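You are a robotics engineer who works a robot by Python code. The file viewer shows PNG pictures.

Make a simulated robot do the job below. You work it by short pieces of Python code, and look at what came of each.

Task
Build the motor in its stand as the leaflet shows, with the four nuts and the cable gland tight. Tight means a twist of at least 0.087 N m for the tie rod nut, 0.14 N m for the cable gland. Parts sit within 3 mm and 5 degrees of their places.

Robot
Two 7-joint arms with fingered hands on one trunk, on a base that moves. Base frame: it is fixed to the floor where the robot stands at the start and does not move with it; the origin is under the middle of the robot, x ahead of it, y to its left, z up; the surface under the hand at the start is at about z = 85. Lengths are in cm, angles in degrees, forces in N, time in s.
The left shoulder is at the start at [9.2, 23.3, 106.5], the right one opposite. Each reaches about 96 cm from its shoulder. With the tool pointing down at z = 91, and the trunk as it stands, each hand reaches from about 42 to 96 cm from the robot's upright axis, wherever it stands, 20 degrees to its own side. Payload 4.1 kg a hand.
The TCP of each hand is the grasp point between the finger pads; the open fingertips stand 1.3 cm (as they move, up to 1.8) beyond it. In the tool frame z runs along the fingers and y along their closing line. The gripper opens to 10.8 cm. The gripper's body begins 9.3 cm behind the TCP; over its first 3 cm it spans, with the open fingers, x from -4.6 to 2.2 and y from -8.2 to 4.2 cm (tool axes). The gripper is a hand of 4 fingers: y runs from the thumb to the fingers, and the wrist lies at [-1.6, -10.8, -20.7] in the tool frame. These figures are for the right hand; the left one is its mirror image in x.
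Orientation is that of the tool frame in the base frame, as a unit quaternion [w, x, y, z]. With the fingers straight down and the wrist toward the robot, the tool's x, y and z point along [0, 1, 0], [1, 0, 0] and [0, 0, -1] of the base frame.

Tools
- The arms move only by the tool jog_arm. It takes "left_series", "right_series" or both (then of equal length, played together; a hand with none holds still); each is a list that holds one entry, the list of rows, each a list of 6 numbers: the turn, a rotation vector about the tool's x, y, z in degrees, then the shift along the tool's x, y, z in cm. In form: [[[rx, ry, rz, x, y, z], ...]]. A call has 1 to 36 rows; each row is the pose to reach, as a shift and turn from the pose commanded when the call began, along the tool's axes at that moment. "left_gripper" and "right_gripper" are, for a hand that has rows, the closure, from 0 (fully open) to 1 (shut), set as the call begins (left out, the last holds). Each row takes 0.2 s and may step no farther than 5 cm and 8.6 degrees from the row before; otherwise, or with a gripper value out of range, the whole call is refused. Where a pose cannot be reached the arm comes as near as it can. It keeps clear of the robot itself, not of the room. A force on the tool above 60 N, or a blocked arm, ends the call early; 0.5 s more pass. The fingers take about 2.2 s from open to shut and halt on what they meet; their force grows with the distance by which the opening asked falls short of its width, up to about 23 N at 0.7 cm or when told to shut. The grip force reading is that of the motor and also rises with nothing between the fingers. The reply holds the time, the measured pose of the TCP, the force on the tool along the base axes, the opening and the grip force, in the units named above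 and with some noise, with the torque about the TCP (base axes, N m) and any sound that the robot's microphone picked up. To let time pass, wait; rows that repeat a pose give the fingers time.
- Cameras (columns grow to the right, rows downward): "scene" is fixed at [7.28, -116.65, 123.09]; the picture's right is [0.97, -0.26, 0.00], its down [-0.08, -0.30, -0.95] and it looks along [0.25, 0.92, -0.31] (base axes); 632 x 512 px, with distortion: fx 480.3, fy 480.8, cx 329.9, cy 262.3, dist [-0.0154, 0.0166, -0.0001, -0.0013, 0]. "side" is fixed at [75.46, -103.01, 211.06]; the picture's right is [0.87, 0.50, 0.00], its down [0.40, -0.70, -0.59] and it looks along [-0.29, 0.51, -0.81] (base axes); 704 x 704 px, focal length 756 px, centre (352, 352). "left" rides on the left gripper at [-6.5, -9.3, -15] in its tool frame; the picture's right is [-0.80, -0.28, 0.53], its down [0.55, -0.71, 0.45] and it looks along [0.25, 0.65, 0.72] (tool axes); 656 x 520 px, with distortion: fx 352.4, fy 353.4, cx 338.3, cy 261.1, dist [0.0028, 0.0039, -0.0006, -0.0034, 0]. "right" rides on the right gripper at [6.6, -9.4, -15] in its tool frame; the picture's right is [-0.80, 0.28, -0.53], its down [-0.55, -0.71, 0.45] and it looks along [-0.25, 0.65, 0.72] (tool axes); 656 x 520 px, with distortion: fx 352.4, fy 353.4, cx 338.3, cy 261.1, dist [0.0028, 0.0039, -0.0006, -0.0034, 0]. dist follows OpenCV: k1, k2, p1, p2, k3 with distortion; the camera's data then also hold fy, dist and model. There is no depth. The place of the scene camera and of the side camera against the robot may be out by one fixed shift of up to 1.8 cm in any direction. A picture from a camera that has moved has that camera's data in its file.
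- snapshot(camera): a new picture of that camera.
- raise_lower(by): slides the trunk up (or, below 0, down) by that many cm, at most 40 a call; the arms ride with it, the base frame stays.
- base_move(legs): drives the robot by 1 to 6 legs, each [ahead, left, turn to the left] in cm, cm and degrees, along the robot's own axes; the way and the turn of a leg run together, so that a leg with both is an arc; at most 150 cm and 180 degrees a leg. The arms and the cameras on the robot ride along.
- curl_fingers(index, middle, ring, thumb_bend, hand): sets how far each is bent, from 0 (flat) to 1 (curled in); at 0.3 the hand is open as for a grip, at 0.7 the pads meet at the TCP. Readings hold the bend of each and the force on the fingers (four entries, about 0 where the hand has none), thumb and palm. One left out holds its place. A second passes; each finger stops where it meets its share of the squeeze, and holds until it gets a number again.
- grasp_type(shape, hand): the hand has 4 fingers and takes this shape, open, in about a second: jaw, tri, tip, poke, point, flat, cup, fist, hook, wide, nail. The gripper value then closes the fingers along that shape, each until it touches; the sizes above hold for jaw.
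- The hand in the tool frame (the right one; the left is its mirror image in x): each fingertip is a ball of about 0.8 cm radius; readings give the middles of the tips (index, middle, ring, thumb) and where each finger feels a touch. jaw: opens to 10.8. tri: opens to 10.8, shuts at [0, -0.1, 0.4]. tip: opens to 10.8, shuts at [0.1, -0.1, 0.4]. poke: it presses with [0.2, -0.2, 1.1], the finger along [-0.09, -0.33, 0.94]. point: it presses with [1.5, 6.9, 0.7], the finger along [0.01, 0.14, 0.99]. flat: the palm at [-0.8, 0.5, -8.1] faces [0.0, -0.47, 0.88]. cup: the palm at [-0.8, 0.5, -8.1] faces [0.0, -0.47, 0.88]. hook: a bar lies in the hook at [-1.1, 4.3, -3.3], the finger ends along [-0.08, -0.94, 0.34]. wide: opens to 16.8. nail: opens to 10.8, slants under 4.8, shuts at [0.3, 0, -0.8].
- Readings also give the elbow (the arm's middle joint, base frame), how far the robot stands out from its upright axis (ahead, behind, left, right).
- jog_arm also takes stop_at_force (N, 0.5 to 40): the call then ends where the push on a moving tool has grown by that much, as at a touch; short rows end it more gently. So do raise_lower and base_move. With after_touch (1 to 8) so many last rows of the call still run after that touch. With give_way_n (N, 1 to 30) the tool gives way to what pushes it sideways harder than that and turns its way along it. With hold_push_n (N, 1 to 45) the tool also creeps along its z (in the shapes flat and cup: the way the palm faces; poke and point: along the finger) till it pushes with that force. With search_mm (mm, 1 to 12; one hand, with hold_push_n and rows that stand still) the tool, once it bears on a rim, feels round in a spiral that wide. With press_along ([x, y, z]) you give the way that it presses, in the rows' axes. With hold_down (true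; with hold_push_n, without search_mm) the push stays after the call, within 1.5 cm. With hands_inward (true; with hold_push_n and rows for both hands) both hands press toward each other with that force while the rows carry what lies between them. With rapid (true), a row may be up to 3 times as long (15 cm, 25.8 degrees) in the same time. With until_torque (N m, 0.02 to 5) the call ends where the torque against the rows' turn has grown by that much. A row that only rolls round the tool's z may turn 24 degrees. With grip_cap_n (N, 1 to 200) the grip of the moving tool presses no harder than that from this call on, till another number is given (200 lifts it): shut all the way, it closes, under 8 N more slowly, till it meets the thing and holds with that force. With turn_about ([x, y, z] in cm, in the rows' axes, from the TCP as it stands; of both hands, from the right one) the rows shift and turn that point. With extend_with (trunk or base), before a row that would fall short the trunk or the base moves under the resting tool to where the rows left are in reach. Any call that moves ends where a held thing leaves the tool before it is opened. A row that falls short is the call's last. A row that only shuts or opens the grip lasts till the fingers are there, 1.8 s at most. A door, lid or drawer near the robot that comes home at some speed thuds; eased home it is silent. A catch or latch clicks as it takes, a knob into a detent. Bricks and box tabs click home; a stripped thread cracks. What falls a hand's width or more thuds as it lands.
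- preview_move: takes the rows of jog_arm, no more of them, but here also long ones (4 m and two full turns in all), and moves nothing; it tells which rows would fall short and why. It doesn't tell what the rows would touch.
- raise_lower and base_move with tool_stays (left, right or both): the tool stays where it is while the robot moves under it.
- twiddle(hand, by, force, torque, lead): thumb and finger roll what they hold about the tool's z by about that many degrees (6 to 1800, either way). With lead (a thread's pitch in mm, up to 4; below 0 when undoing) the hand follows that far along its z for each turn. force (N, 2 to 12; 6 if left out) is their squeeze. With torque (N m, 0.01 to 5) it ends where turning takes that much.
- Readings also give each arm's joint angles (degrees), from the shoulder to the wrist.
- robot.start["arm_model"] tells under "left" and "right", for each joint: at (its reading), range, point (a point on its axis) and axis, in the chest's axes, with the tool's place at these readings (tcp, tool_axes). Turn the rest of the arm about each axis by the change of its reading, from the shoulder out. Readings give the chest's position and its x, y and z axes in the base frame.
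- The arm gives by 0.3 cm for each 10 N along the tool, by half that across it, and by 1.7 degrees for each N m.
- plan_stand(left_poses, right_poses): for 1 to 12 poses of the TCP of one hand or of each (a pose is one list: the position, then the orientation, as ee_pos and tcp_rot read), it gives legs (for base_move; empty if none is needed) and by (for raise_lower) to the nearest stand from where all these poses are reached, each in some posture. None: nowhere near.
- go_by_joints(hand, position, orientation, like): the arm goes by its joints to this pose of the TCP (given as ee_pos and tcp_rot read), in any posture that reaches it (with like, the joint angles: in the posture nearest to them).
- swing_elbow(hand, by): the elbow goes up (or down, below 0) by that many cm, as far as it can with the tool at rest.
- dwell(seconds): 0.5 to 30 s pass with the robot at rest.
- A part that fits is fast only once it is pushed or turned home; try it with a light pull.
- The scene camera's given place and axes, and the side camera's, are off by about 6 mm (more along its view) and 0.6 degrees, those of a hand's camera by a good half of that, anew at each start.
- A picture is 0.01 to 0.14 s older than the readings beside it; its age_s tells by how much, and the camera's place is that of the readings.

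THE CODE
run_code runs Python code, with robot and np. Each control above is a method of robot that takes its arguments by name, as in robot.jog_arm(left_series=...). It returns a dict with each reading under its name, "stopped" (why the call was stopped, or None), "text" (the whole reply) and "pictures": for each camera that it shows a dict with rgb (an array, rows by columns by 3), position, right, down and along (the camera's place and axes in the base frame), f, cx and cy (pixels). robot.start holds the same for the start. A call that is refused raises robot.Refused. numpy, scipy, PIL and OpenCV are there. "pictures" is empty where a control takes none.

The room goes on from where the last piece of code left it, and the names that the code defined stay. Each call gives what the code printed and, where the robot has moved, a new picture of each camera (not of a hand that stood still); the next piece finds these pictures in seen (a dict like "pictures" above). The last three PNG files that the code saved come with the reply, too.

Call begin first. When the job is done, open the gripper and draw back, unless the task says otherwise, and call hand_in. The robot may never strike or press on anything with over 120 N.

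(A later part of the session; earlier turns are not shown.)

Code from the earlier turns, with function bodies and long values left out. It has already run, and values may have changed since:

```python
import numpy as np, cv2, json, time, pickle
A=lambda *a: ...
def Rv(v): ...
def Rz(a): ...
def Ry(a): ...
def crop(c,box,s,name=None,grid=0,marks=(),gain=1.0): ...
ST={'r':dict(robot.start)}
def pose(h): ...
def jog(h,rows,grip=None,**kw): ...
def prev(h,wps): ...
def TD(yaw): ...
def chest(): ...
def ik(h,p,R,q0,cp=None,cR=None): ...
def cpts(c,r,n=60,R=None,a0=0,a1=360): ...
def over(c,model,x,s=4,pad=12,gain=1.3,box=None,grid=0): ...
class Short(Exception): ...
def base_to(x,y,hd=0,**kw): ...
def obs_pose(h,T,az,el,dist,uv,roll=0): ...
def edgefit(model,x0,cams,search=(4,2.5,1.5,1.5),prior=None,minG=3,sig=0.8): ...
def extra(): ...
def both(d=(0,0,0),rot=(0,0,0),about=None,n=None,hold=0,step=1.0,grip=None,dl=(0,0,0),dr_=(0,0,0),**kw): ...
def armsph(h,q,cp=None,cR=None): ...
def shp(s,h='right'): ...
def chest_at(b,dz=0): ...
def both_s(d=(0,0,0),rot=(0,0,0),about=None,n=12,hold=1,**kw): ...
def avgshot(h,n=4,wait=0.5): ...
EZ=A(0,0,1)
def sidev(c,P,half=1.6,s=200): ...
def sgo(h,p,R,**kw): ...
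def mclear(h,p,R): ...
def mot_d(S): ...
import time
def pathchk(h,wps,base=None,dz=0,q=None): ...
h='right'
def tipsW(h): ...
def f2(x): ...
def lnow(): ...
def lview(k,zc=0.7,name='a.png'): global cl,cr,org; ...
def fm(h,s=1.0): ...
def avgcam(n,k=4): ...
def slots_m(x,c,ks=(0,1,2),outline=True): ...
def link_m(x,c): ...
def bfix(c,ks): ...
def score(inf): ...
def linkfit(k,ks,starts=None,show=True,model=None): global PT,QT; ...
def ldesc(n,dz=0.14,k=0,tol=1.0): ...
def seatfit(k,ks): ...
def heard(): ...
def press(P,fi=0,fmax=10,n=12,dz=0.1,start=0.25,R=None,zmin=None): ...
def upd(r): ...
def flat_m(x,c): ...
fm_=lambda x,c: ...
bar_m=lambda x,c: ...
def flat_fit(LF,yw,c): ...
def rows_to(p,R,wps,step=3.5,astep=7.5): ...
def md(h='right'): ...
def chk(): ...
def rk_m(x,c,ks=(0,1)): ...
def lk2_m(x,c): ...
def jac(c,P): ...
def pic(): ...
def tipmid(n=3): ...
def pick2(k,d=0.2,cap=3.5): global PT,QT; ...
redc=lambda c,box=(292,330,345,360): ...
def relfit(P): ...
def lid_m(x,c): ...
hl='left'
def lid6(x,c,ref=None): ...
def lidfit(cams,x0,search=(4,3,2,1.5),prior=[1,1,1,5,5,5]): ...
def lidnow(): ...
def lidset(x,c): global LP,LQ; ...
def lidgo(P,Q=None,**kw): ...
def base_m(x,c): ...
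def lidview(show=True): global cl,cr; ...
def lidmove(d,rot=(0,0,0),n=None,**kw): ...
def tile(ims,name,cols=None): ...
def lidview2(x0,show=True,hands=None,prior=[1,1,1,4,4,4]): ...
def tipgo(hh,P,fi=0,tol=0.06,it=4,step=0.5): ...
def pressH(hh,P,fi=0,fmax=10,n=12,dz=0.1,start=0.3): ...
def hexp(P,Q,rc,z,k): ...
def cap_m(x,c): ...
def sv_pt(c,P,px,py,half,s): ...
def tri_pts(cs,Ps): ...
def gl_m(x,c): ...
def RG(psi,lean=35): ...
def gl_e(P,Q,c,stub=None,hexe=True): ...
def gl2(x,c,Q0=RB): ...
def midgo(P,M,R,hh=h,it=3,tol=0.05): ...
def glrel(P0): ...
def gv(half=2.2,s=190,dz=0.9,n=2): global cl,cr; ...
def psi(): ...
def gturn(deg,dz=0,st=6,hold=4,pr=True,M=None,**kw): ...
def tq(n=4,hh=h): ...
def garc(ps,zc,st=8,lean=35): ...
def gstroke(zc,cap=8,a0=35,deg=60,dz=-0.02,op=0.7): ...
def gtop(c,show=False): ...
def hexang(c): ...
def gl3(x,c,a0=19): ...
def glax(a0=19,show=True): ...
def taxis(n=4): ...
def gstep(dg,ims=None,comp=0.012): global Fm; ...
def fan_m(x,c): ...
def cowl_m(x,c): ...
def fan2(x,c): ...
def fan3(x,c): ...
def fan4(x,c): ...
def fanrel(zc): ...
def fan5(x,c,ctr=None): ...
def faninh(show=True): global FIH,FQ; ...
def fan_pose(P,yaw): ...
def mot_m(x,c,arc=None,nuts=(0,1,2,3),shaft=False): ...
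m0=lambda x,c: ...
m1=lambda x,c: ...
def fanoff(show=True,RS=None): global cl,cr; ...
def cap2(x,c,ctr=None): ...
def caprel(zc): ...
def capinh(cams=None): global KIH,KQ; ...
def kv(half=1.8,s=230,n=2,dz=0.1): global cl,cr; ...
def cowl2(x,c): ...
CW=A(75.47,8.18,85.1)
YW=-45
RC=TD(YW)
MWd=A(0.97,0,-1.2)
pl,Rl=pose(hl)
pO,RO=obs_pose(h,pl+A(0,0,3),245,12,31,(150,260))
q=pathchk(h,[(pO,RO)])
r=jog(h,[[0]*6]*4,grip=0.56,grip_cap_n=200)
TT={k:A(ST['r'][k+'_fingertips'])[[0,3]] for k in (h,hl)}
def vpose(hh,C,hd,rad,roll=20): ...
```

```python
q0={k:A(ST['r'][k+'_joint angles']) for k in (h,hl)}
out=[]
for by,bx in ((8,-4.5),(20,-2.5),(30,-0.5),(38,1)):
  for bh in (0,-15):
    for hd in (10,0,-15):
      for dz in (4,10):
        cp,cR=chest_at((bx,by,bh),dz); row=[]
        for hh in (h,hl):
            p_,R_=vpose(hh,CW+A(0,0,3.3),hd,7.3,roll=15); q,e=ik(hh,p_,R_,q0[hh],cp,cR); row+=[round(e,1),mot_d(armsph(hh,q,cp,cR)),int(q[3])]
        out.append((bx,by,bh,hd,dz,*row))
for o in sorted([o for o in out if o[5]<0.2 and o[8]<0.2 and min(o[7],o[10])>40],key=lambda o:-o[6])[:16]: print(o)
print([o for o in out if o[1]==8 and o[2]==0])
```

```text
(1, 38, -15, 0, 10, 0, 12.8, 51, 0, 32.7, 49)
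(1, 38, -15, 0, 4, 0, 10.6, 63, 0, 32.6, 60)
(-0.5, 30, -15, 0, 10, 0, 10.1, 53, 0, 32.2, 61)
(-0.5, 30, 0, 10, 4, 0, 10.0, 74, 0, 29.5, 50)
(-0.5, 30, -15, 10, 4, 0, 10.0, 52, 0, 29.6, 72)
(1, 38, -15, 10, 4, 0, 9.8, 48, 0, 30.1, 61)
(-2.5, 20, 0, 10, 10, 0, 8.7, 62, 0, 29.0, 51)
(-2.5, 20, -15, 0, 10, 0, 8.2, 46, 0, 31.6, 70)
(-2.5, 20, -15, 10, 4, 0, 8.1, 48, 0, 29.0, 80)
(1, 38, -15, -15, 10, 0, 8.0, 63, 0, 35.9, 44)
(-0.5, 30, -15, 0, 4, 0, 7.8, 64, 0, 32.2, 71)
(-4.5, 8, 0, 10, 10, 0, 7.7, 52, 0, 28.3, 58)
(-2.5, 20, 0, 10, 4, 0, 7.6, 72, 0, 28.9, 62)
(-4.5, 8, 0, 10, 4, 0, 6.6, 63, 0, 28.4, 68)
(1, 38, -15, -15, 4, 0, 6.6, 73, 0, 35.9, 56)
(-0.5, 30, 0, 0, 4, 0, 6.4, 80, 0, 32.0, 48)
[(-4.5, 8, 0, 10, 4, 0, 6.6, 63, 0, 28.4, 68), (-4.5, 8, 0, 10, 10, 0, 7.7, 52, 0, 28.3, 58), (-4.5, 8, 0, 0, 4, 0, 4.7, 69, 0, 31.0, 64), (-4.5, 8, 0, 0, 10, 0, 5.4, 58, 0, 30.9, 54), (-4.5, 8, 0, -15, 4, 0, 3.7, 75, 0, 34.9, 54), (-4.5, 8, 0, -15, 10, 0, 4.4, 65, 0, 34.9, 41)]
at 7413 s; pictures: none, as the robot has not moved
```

```python
r=upd(robot.raise_lower(by=7)); base_to(-4.4,20); base_to(-2.5,20); HD=10
for hh in (hl,h):
    p_,R_=vpose(hh,CW+A(-4,0,20),HD,9.8,roll=15); sgo(hh,p_,R_,step=3); print(hh,md(hh),ST['r'][hh+'_joint angles'],ST['r'][hh+'_elbow'])
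for dx,z in ((-1,14),(0,9),(0,6),(0,3.3)):
    for hh in (hl,h):
        p_,R_=vpose(hh,CW+A(dx,0,z),HD,9.3,roll=15); sgo(hh,p_,R_,step=2,quiet=True); print(z,hh,md(hh),ST['r'][hh+'_joint angles'],ST['r'][hh+'_elbow'])
    if md(h)<6: break
cl=avgshot(hl,2); cr=avgshot(h,2,wait=0); print(ST['r']['chest position'])
```

```text
base [-4.48, 20.16, -0.4] None 
base [-2.41, 20.18, 0.3] None 
[l] t=7421 p=[ 69.68  17.77 105.33] yaw=11.8 tilt=14.7 F=[ 0.2 -0.8  0.5] T=[-0.01  0.01 -0.01] w=4.78 g=0.1 ff=[0.1, 0.0, 0.0, 0.0, 0.0, 0.0]  
left 33.5 [51.3, 14.9, -45.7, 91.8, 17.8, -87.4, 77.0] [37.38, 46.98, 112.64]
[r] t=7424 p=[ 73.44  -1.33 105.36] yaw=7.3 tilt=15.1 F=[-0.7  0.6  0.9] T=[0.02 0.02 0.  ] w=4.66 g=0.1 ff=[0.0, 0.1, 0.1, 0.1, 0.0, 0.0]  
right 18.3 [77.7, 60.3, -95.2, 95.5, 58.9, -30.4, 71.3] [36.11, -27.97, 136.77]
14 left 32.1 [50.6, 12.4, -47.6, 79.3, 16.4, -75.5, 75.4] [36.69, 45.23, 112.12]
14 right 14.9 [74.5, 53.6, -97.3, 85.3, 58.0, -25.0, 69.9] [38.51, -25.21, 132.89]
9 left 31.0 [49.1, 10.6, -49.8, 71.9, 13.9, -68.6, 76.3] [35.89, 44.25, 110.83]
9 right 11.7 [70.5, 48.4, -97.2, 76.9, 58.3, -21.4, 67.2] [38.95, -23.21, 129.48]
6 left 30.8 [48.0, 9.3, -50.4, 67.4, 12.8, -64.1, 76.5] [35.21, 43.63, 109.87]
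6 right 9.3 [67.3, 46.0, -96.2, 73.3, 56.2, -19.9, 67.1] [38.9, -22.15, 126.8]
3.3 left 30.9 [47.5, 8.8, -52.3, 63.9, 12.6, -60.2, 77.2] [34.97, 43.58, 109.68]
3.3 right 7.7 [65.3, 43.3, -96.0, 69.1, 55.9, -18.8, 66.2] [39.03, -21.08, 124.77]
[-1.64, 20.01, 134.1]
at 7434 s; pictures: scene, right, left, side
```

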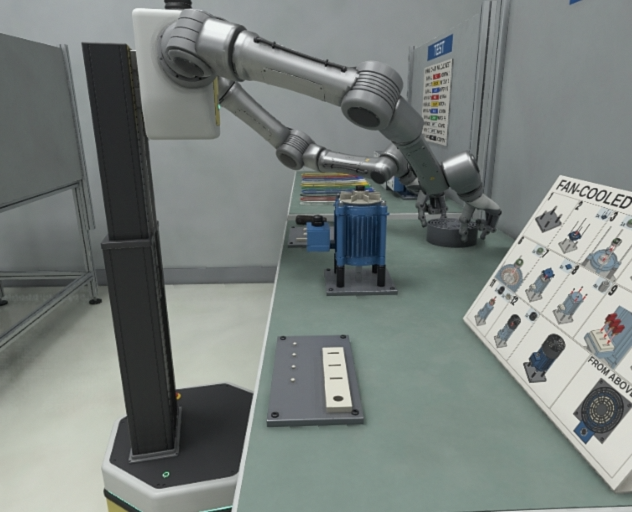

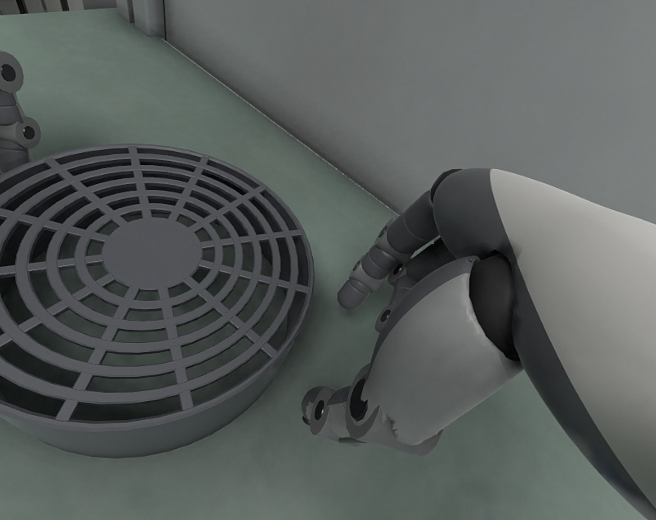

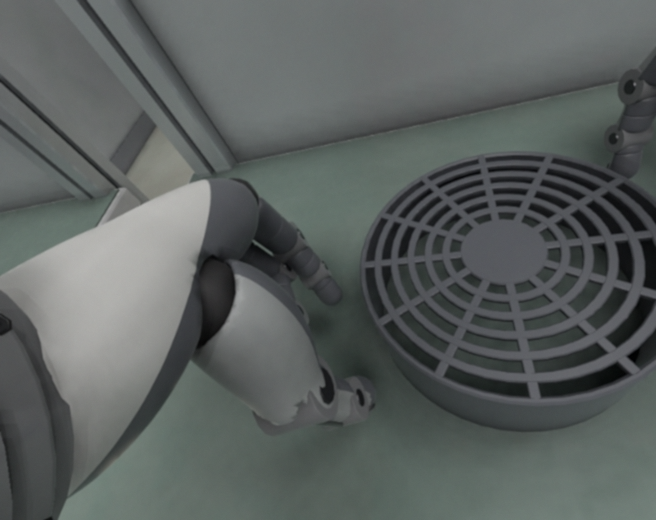

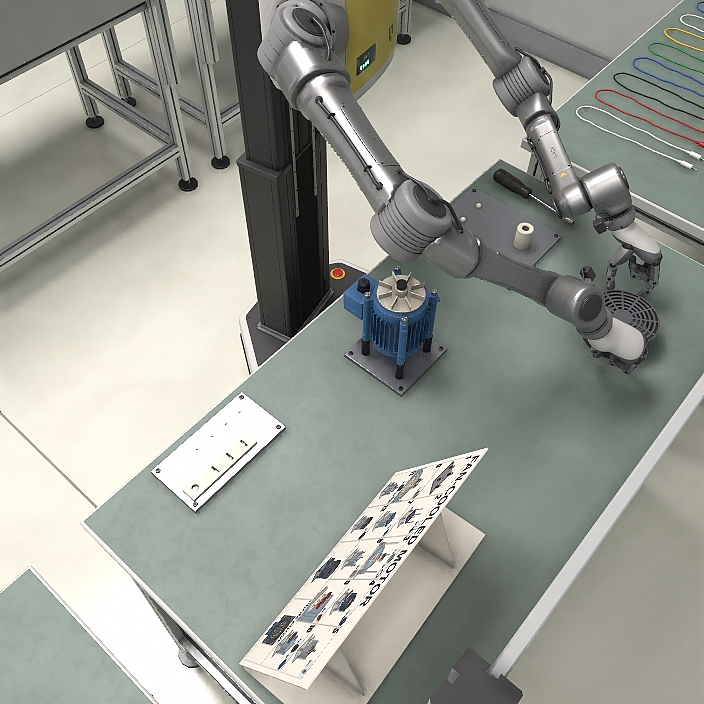

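```python
def cowl3(x,c,ctr):
    """x: top centre, tilt x,y, radius, height"""
    P=A(x[:3]); Q=Rv(A(x[3],x[4],0)); az=np.degrees(np.arctan2(c['position'][1]-ctr[1],c['position'][0]-ctr[0])); r=x[5] if len(x)>5 else CR; H=x[6] if len(x)>5 else CH
    return [cpts(P,r,50,R=Q,a0=az+50,a1=az+310),cpts(P,r,20,R=Q,a0=az-50,a1=az+50),cpts(P,2.0*r/7.2,24,R=Q),cpts(P+Q@A(0,0,-H),r,24,R=Q,a0=az-50,a1=az+50)]
CT=CW+A(0,0,5.3); res={}
for c in (cl,cr):
    x,inf=edgefit(lambda x,c:cowl3(x,c,CT),np.r_[CT,0,0,7.2,5.3],[c],search=(8,5,3,2),prior=[1,1,.05,.1,.1,1,1]); res[c['hand']]=x; print(c['hand'],x.round(2),inf)
tile([over(c,lambda x,c:cowl3(x,c,CT),res[c['hand']],2.4,pad=8) for c in (cl,cr)],'a.png'); time.sleep(0.3)
def tiprel(hh,C):
    T=(tipsW(hh)[[0,3]]-C)@Rz(HD); return np.c_[T,np.hypot(T[:,0],T[:,1])].round(2).tolist()
for hh in (hl,h): print(hh,tiprel(hh,res[hh][:3]))
F00={hh:fm(hh,1.5) for hh in (hl,h)}; print(F00)
```

```text
left [75.57  8.18 90.4   0.04  0.01  7.05  6.58] used 95/118 med 0.32px in 0.68
right [75.41  8.06 90.4   0.01  0.02  7.01  6.59] used 90/118 med 0.37px in 0.66
left [[3.08, 9.35, -2.16, 9.84], [-3.23, 9.39, -2.14, 9.93]]
right [[3.14, -9.34, -2.09, 9.85], [-3.07, -9.29, -2.08, 9.79]]
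{'left': array([-0.2,  0.2, -0.5]), 'right': array([-0.4, -0.6,  0.4])}
at 7437 s; pictures: scene, side, a.png
```

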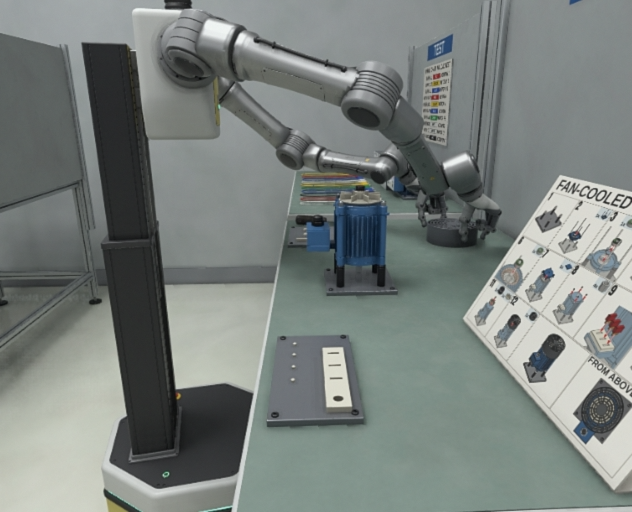

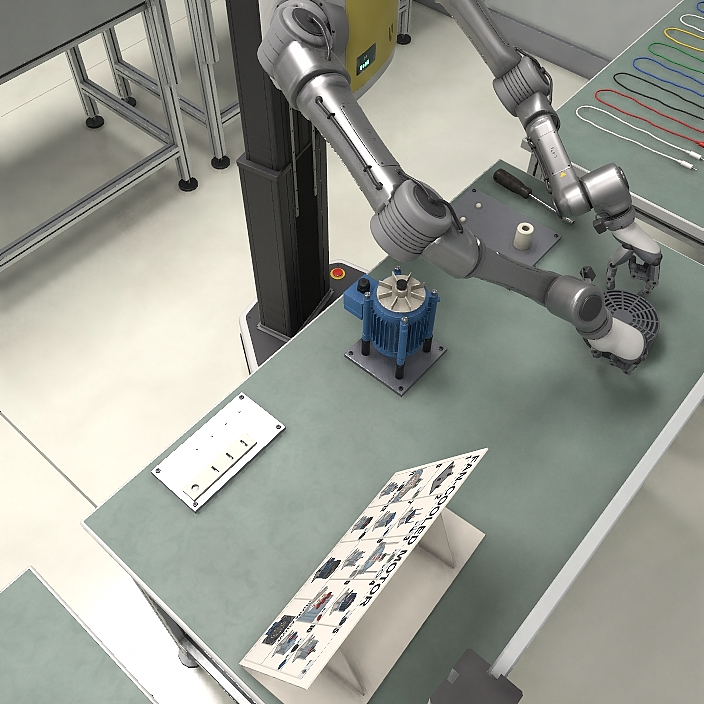

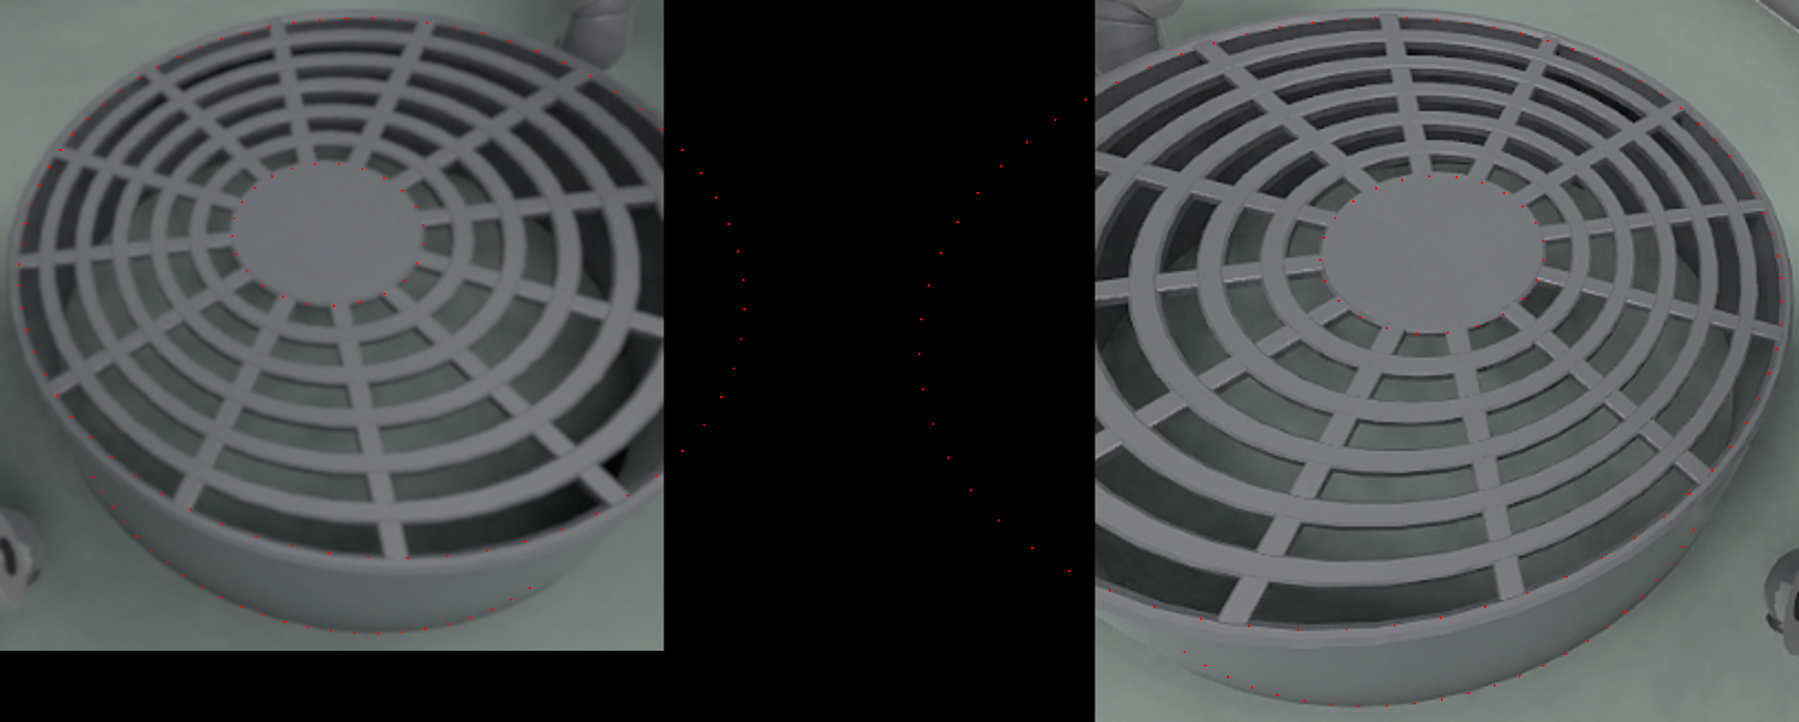

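```python
def uy(): 
    d=pose(hl)[0]-pose(h)[0]; d[2]=0; return d/np.linalg.norm(d)
def sqF(r=None):
    r=r or ST['r']; u=uy(); Fl=A(r[hl+'_mean force'])-F00[hl]; Fr=A(r[h+'_mean force'])-F00[h]; B=np.c_[np.cross(u,EZ),u,EZ]
    return (Fl@u-Fr@u)/2,(Fl@B).round(1),(Fr@B).round(1)
def squeeze(ds,n=1,hold=5):
    u=uy(); r=both(dl=-u*ds,dr_=u*ds,n=n,hold=hold); return sqF(r)
print(squeeze(1.6,n=5))
for i in range(10):
    s,Fl,Fr=squeeze(0.1); print(i,round(s,1),Fl,Fr,ST['r'][hl+'_finger forces'][::4],ST['r'][h+'_finger forces'][::4],round(np.linalg.norm(pose(hl)[0]-pose(h)[0]),2))
    if s>8: break
for hh in (hl,h): print(hh,tiprel(hh,res[hh][:3]),A(ST['r'][hh+'_fingertips'])[[0,3]].round(2).tolist())
```

```text
(np.float64(-0.44069120454372923), array([-0.1, -0.3,  0.3]), array([ 0.6,  0.6, -0.3]))
0 -0.2 [ 0.3 -0.1  0.6] [ 0.4  0.4 -0.3] [0.1, 0.0] [0.1, 0.1] 15.03
1 -0.0 [0.2 0.3 0.4] [ 0.5  0.3 -0.2] [0.4, 0.2] [0.0, 0.0] 14.93
2 0.3 [0.4 0.8 0.6] [ 0.2  0.2 -0.2] [1.1, 0.4] [0.1, 0.8] 14.85
3 1.7 [0.7 1.8 0.4] [ 0.2 -1.6 -0.4] [1.9, 0.7] [0.2, 1.9] 14.72
4 4.0 [0.8 4.3 0.3] [-0.  -3.8 -0.5] [3.2, 1.6] [0.9, 3.0] 14.66
5 4.4 [ 0.9  4.6 -0.2] [-0.1 -4.3 -0.4] [3.2, 2.1] [1.1, 3.6] 14.51
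6 6.1 [0.5 6.3 0.5] [-0.1 -5.9 -0.1] [3.9, 3.4] [1.5, 4.5] 14.45
7 8.6 [0.7 8.7 0.4] [ 0.  -8.6  0. ] [3.9, 5.4] [2.6, 5.6] 14.3
left [[3.19, 7.13, -2.05, 7.81], [-3.22, 7.26, -2.0, 7.94]] [[0.02, 3.17, 0.34], [0.3, -3.23, 0.26]]
right [[3.24, -7.28, -2.19, 7.97], [-3.01, -7.14, -2.19, 7.75]] [[-0.1, 3.09, 0.33], [-0.29, -3.16, 0.25]]
at 7451 s; pictures: scene, right, left, side
```

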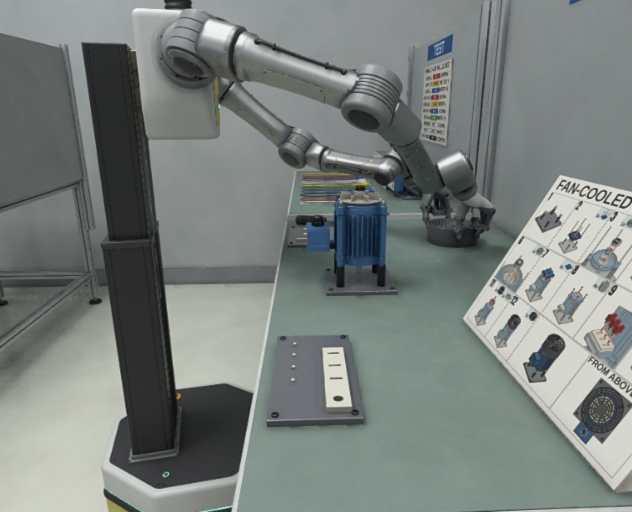

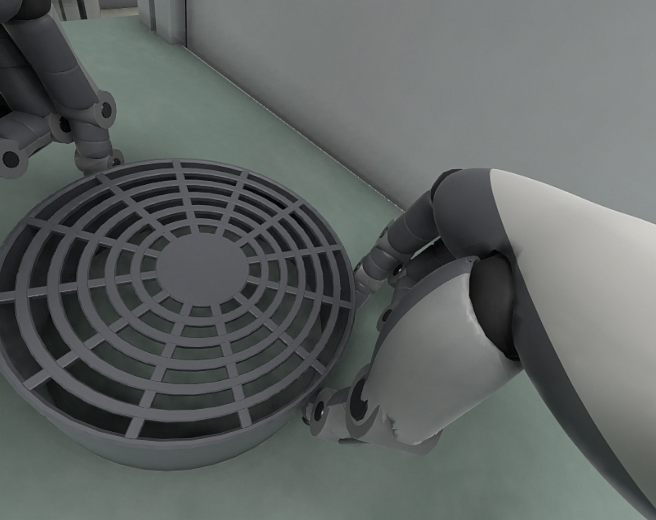

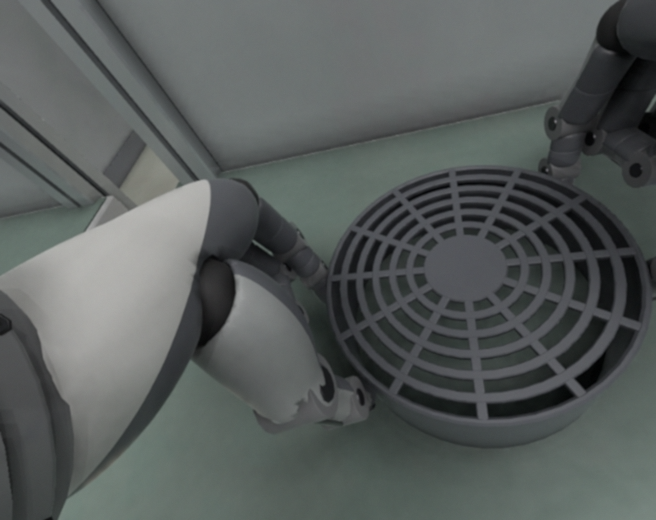

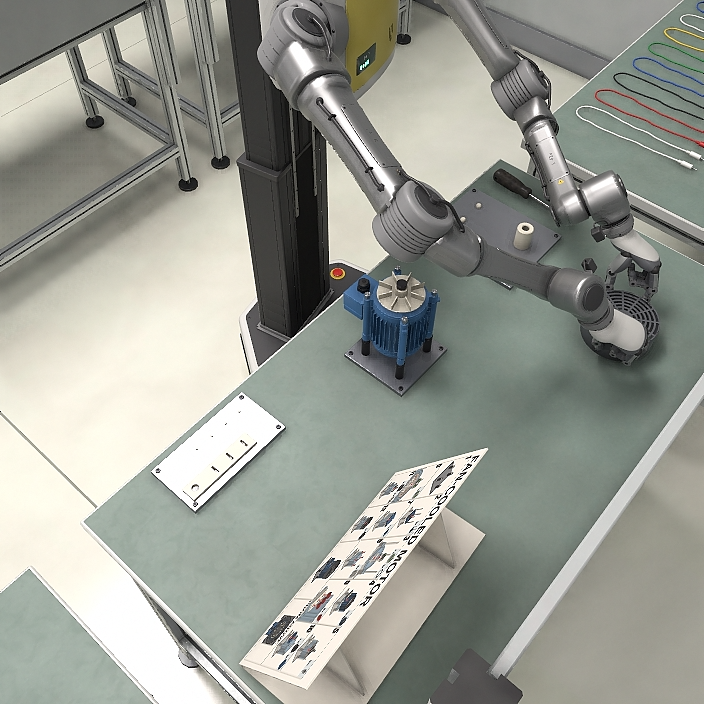

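```python
CR=7.03; CRO=7.28; CH=5.3
def cowl4(x,c,ctr):
    P=A(x[:3]); Q=Rv(A(x[3],x[4],0)); az=np.degrees(np.arctan2(c['position'][1]-ctr[1],c['position'][0]-ctr[0]))
    return [cpts(P,CR,60,R=Q),cpts(P,1.96,24,R=Q),cpts(P+Q@A(0,0,-CH),CRO,24,R=Q,a0=az-40,a1=az+40)]
CIH={}
for hh in (hl,h): p,R=pose(hh); CIH[hh]=(R.T@(res[hh][:3]-p)+0,R.T@EZ)
def cowlnow(show=False,n=2,first=False):
    global cl,cr,XC
    cl=avgshot(hl,n); cr=avgshot(h,n,wait=0); XC={}; ims=[]
    for c in (cl,cr):
        hh=c['hand']; P0=res[hh][:3] if first else c['tp']+c['tR']@CIH[hh][0]; nn=c['tR']@CIH[hh][1]; m=lambda x,c:cowl4(x,c,P0)
        x,inf=edgefit(m,np.r_[P0,np.degrees(-nn[1]),np.degrees(nn[0])],[c],search=(4,3,2,1.5),prior=[1,1,1,4,4]); XC[hh]=x
        CIH[hh]=(c['tR'].T@(x[:3]-c['tp']),c['tR'].T@Rv(A(x[3],x[4],0))[:,2]); print('  ',hh,x.round(2),'in hand',CIH[hh][0].round(2),inf)
        if show: ims.append(over(c,m,x,2.4,pad=8))
    if show: tile(ims,'a.png'); time.sleep(0.3)
print(squeeze(0.12)); cowlnow(first=True)
r=both_s((0,0,1.5),n=8,hold=5); print(sqF(r)); cowlnow()
r=upd(robot.dwell(seconds=5)); print(sqF(r)); cowlnow(True)
```

```text
(np.float64(10.37624547803561), array([ 0.2, 10.7,  1.4]), array([  0.4, -10. ,   0.2]))
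   left [75.57  8.06 90.51  0.71 -0.22] in hand [-7.5  -0.34  0.15] used 88/108 med 0.25px in 0.80
   right [75.58  8.12 90.31  0.14 -0.36] in hand [ 7.29 -0.35  0.1 ] used 88/108 med 0.24px in 0.75
(np.float64(9.233202320085327), array([0.6, 9.5, 0. ]), array([-0.1, -9. , -1.1]))
   left [75.53  8.07 91.87  0.71 -0.28] in hand [-7.51 -0.32  0.17] used 92/108 med 0.19px in 0.84
   right [75.55  8.04 91.74  0.24 -0.41] in hand [ 7.27 -0.42  0.13] used 91/108 med 0.24px in 0.71
(np.float64(9.178588492458676), array([ 1. ,  9.4, -0.1]), array([-0.1, -9. , -1. ]))
   left [75.52  8.06 91.86  0.64 -0.75] in hand [-7.51 -0.33  0.16] used 92/108 med 0.23px in 0.85
   right [75.55  8.04 91.74  0.21 -0.79] in hand [ 7.26 -0.44  0.14] used 86/108 med 0.19px in 0.78
at 7462 s; pictures: scene, right, left, side, a.png
```

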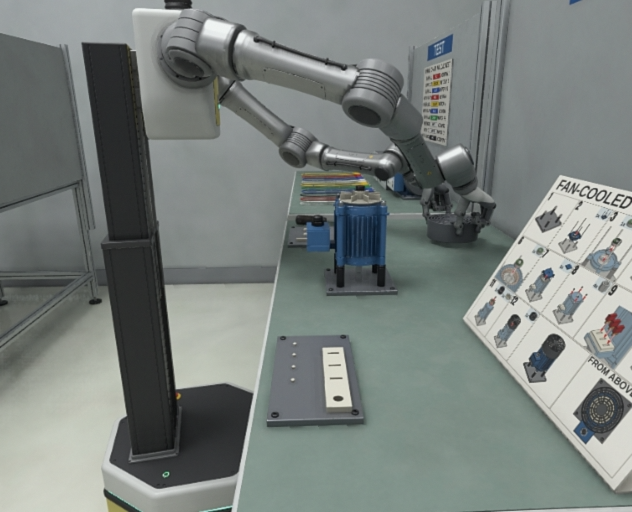

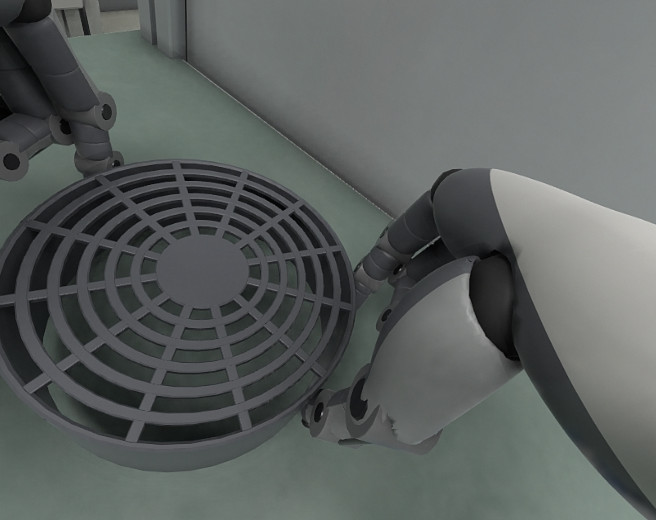

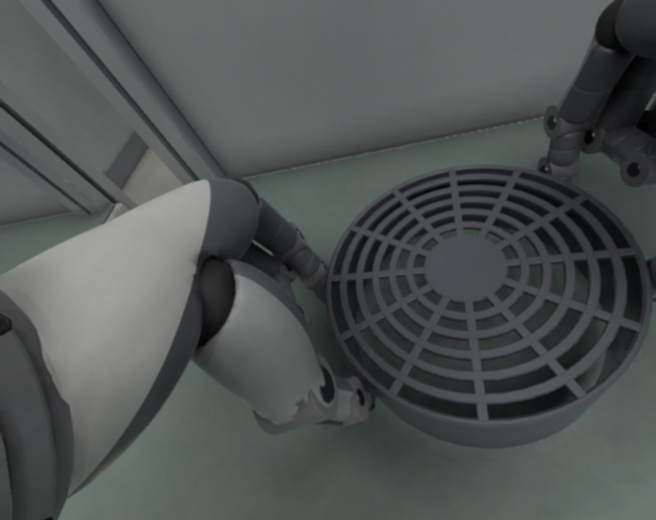

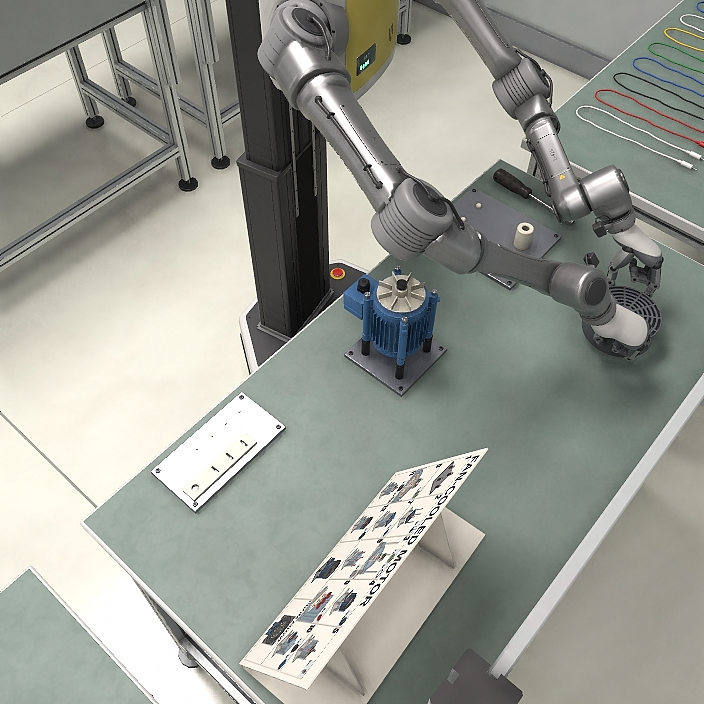

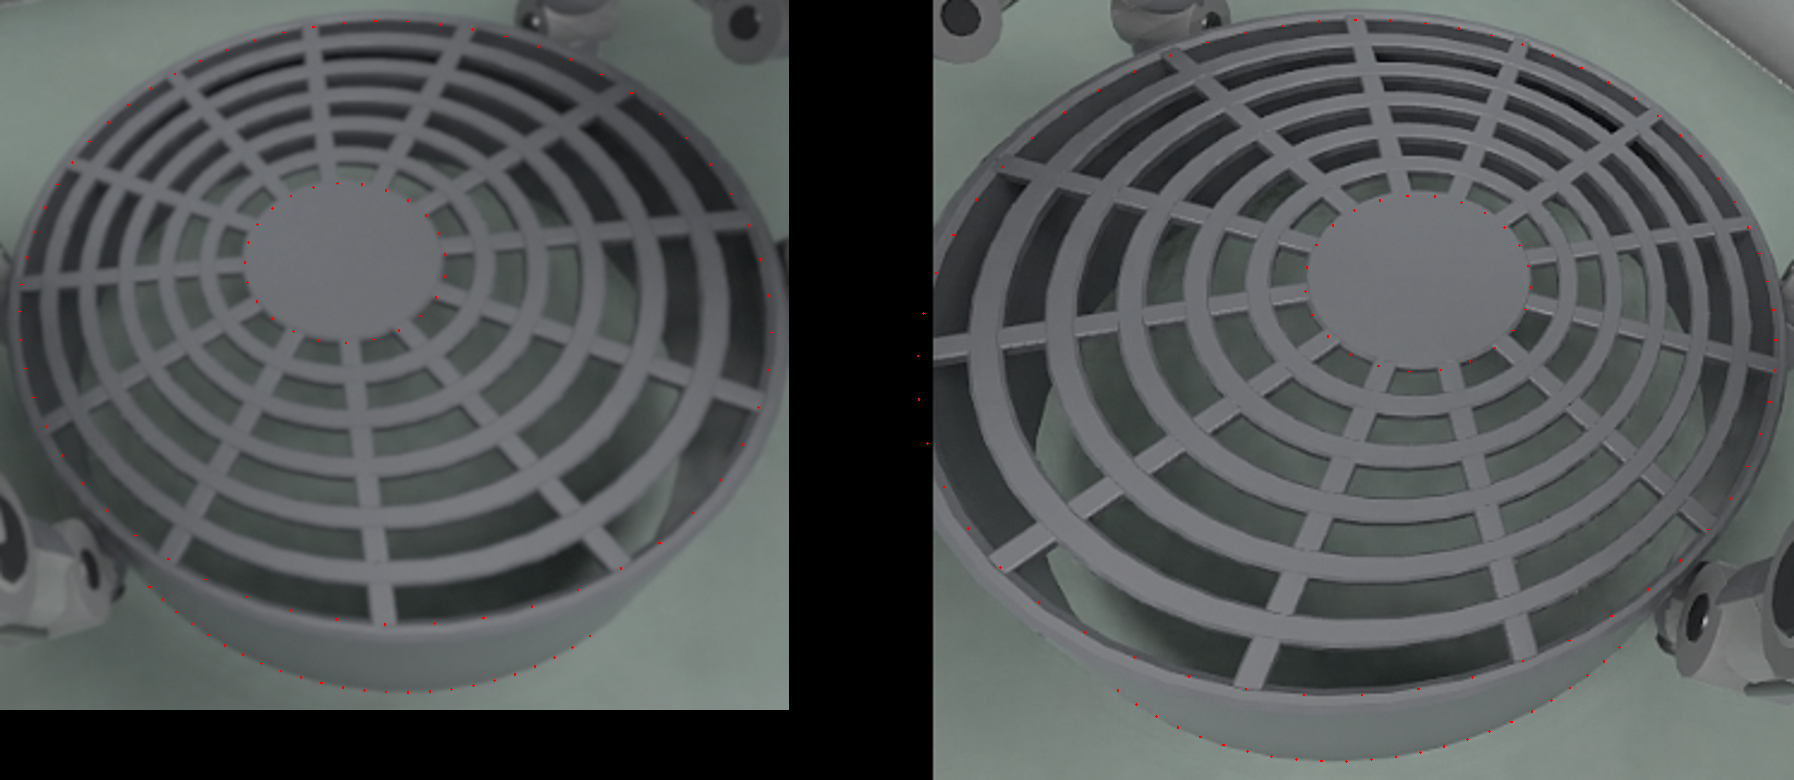

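```python
def trim(s,tgt=11):
    if s<3: raise Short('lost squeeze %.1f'%s)
    if abs(s-tgt)>1.3:
        s2=squeeze(np.clip((tgt-s)/17,-0.15,0.2),hold=3); print('    trim',round(s2[0],1)); return s2[0]
    return s
def cstep(d,rot=(0,0,0),n=10):
    r=both_s(d,rot,n=n,hold=4); s,Fl,Fr=sqF(r); m=(pose(h)[0]+pose(hl)[0])/2
    print(m.round(1),'sq %.1f'%s,Fl,Fr,'md',md(h),'q4',r[h+'_joint angles'][3],r[hl+'_joint angles'][3],'q6',r[h+'_joint angles'][5],r[hl+'_joint angles'][5])
    if r['stopped'] or extra(): raise Short('stop')
    return trim(s)
trim(9.2)
cstep((-2,0,2.5),n=8); cstep((-4,0,3),n=10); cstep((-4,0,4),n=10); cowlnow()
cstep((0,0,6),n=12)
r=upd(robot.raise_lower(by=7)); r=upd(robot.dwell(seconds=0.6)); print(sqF(r),r['chest position']); trim(sqF(r)[0]); cowlnow()
```

```text
trim 11.2
[73.6  8.2 92.6] sq 11.5 [ 1.  11.8 -0. ] [ -0.3 -11.2  -0.7] md 8.8 q4 80.8 70.5 q6 -26.4 -67.7
[69.6  8.2 95.6] sq 11.9 [ 0.9 12.1  0.2] [ -0.2 -11.7  -1.2] md 9.0 q4 93.5 83.6 q6 -31.9 -77.3
[65.7  8.2 99.5] sq 10.7 [ 0.9 11.  -0.1] [ -0.1 -10.5  -1. ] md 10.6 q4 105.4 95.5 q6 -37.7 -86.8
   left [ 65.67   8.03 101.18   0.56  -0.67] in hand [-7.47 -0.24  0.29] used 92/108 med 0.23px in 0.83
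   right [ 65.69   8.07 101.28   1.4    0.24] in hand [ 7.14 -0.3   0.13] used 85/108 med 0.34px in 0.64
[ 65.6   8.2 105.7] sq 9.0 [1.3 9.3 0.1] [-0.8 -8.7 -1.1] md 16.0 q4 110.1 100.0 q6 -39.7 -94.0
    trim 11.9
(np.float64(12.607490874982787), array([ 1.3, 12.6,  0.1]), array([ -0.8, -12.6,  -0.9])) [-1.89, 20.01, 140.98]
    trim 11.9
   left [ 65.8    7.95 114.19   1.05   0.46] in hand [-7.46 -0.21  0.36] used 94/108 med 0.21px in 0.83
   right [ 65.77   7.97 114.2    0.46  -0.38] in hand [ 7.16 -0.25  0.2 ] used 93/108 med 0.27px in 0.76
at 7481 s; pictures: scene, right, left, side
```

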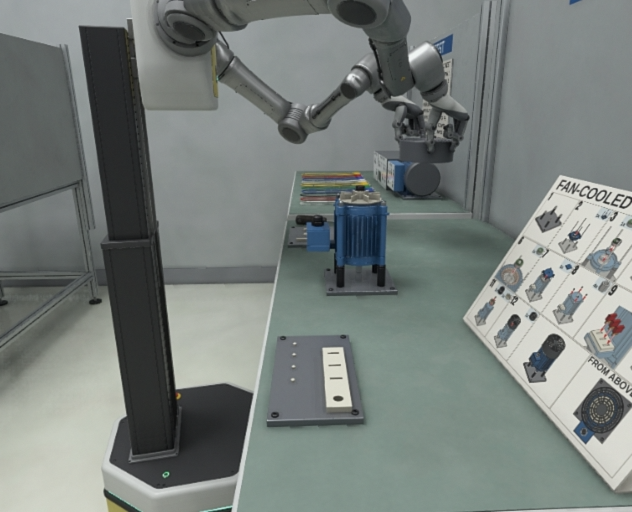

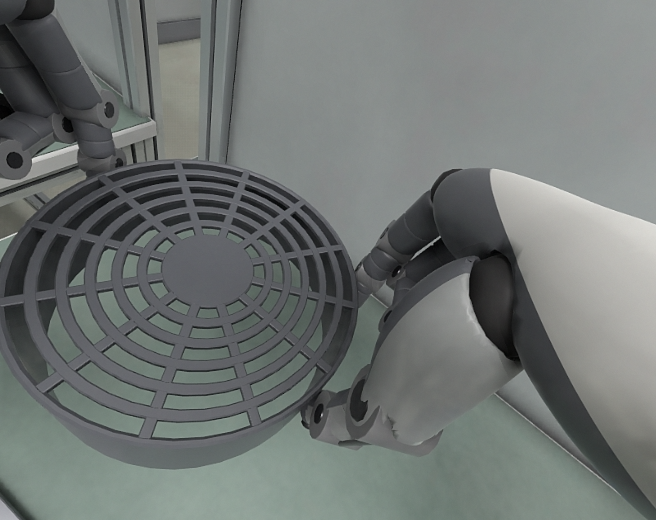

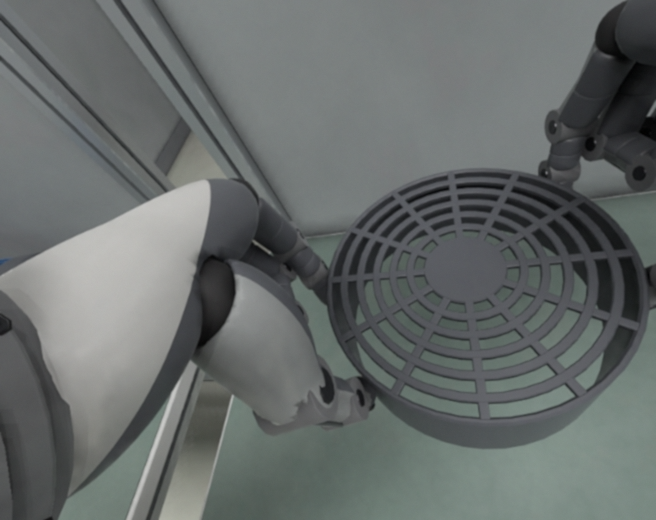

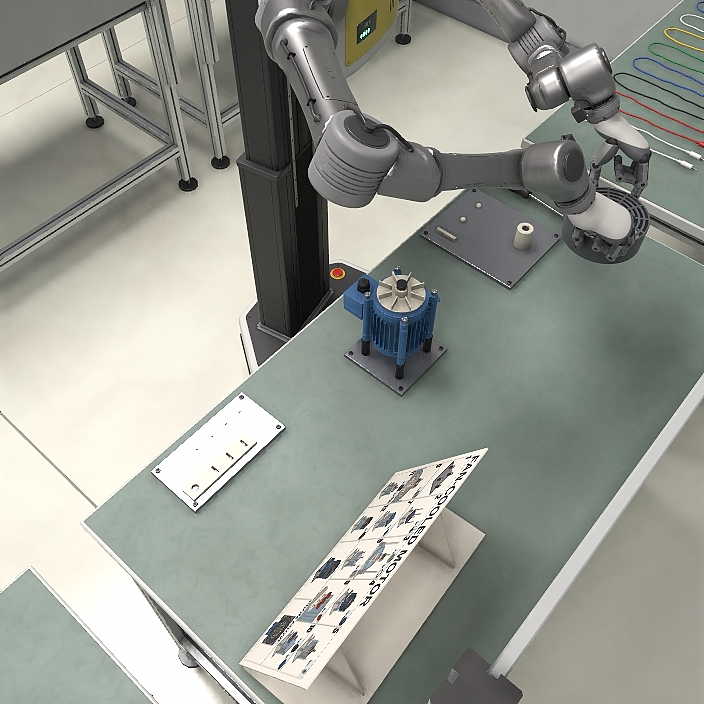

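```python
def drive(x,y):
    base_to(x,y,0.3); r=upd(robot.dwell(seconds=0.6)); s,Fl,Fr=sqF(r); print(((pose(h)[0]+pose(hl)[0])/2).round(1),'sq %.1f'%s,Fl,Fr,md(h),md(hl)); trim(s)
drive(-12,20); drive(-30,20); cowlnow(); drive(-30,5); cowlnow()
tile([crop(c,(0,0,656,520),1.37) for c in (cl,cr)],'a.png'); time.sleep(0.3)
```

```text
base [-12.1, 19.81, 0.3] None 
[ 56.1   8.1 112.6] sq 11.5 [ 1.1 11.7 -0. ] [ -0.3 -11.4  -1.1] 20.6 33.2
base [-30.4, 20.24, 0.2] None 
[ 38.2   8.1 112.7] sq 10.9 [ 1.3 11.2  0.3] [ -0.3 -10.5  -1.2] 20.6 36.1
   left [ 38.51   7.94 114.23   1.18   0.31] in hand [-7.46 -0.17  0.37] used 97/108 med 0.27px in 0.77
   right [ 38.35   8.   114.21   0.55  -0.52] in hand [ 7.16 -0.26  0.2 ] used 93/108 med 0.24px in 0.81
base [-29.4, 4.96, 0.3] None 
[ 38.6  -6.9 112.6] sq 11.4 [ 1.4 11.6 -0.1] [ -0.7 -11.2  -1. ] 17.7 25.6
   left [ 38.71  -6.97 114.23   1.77  -0.33] in hand [-7.48 -0.24  0.38] used 96/108 med 0.24px in 0.78
   right [ 38.75  -7.07 114.12   0.94  -0.37] in hand [ 7.12 -0.27  0.2 ] used 91/108 med 0.30px in 0.74
at 7490 s; pictures: scene, right, left, side, a.png
```

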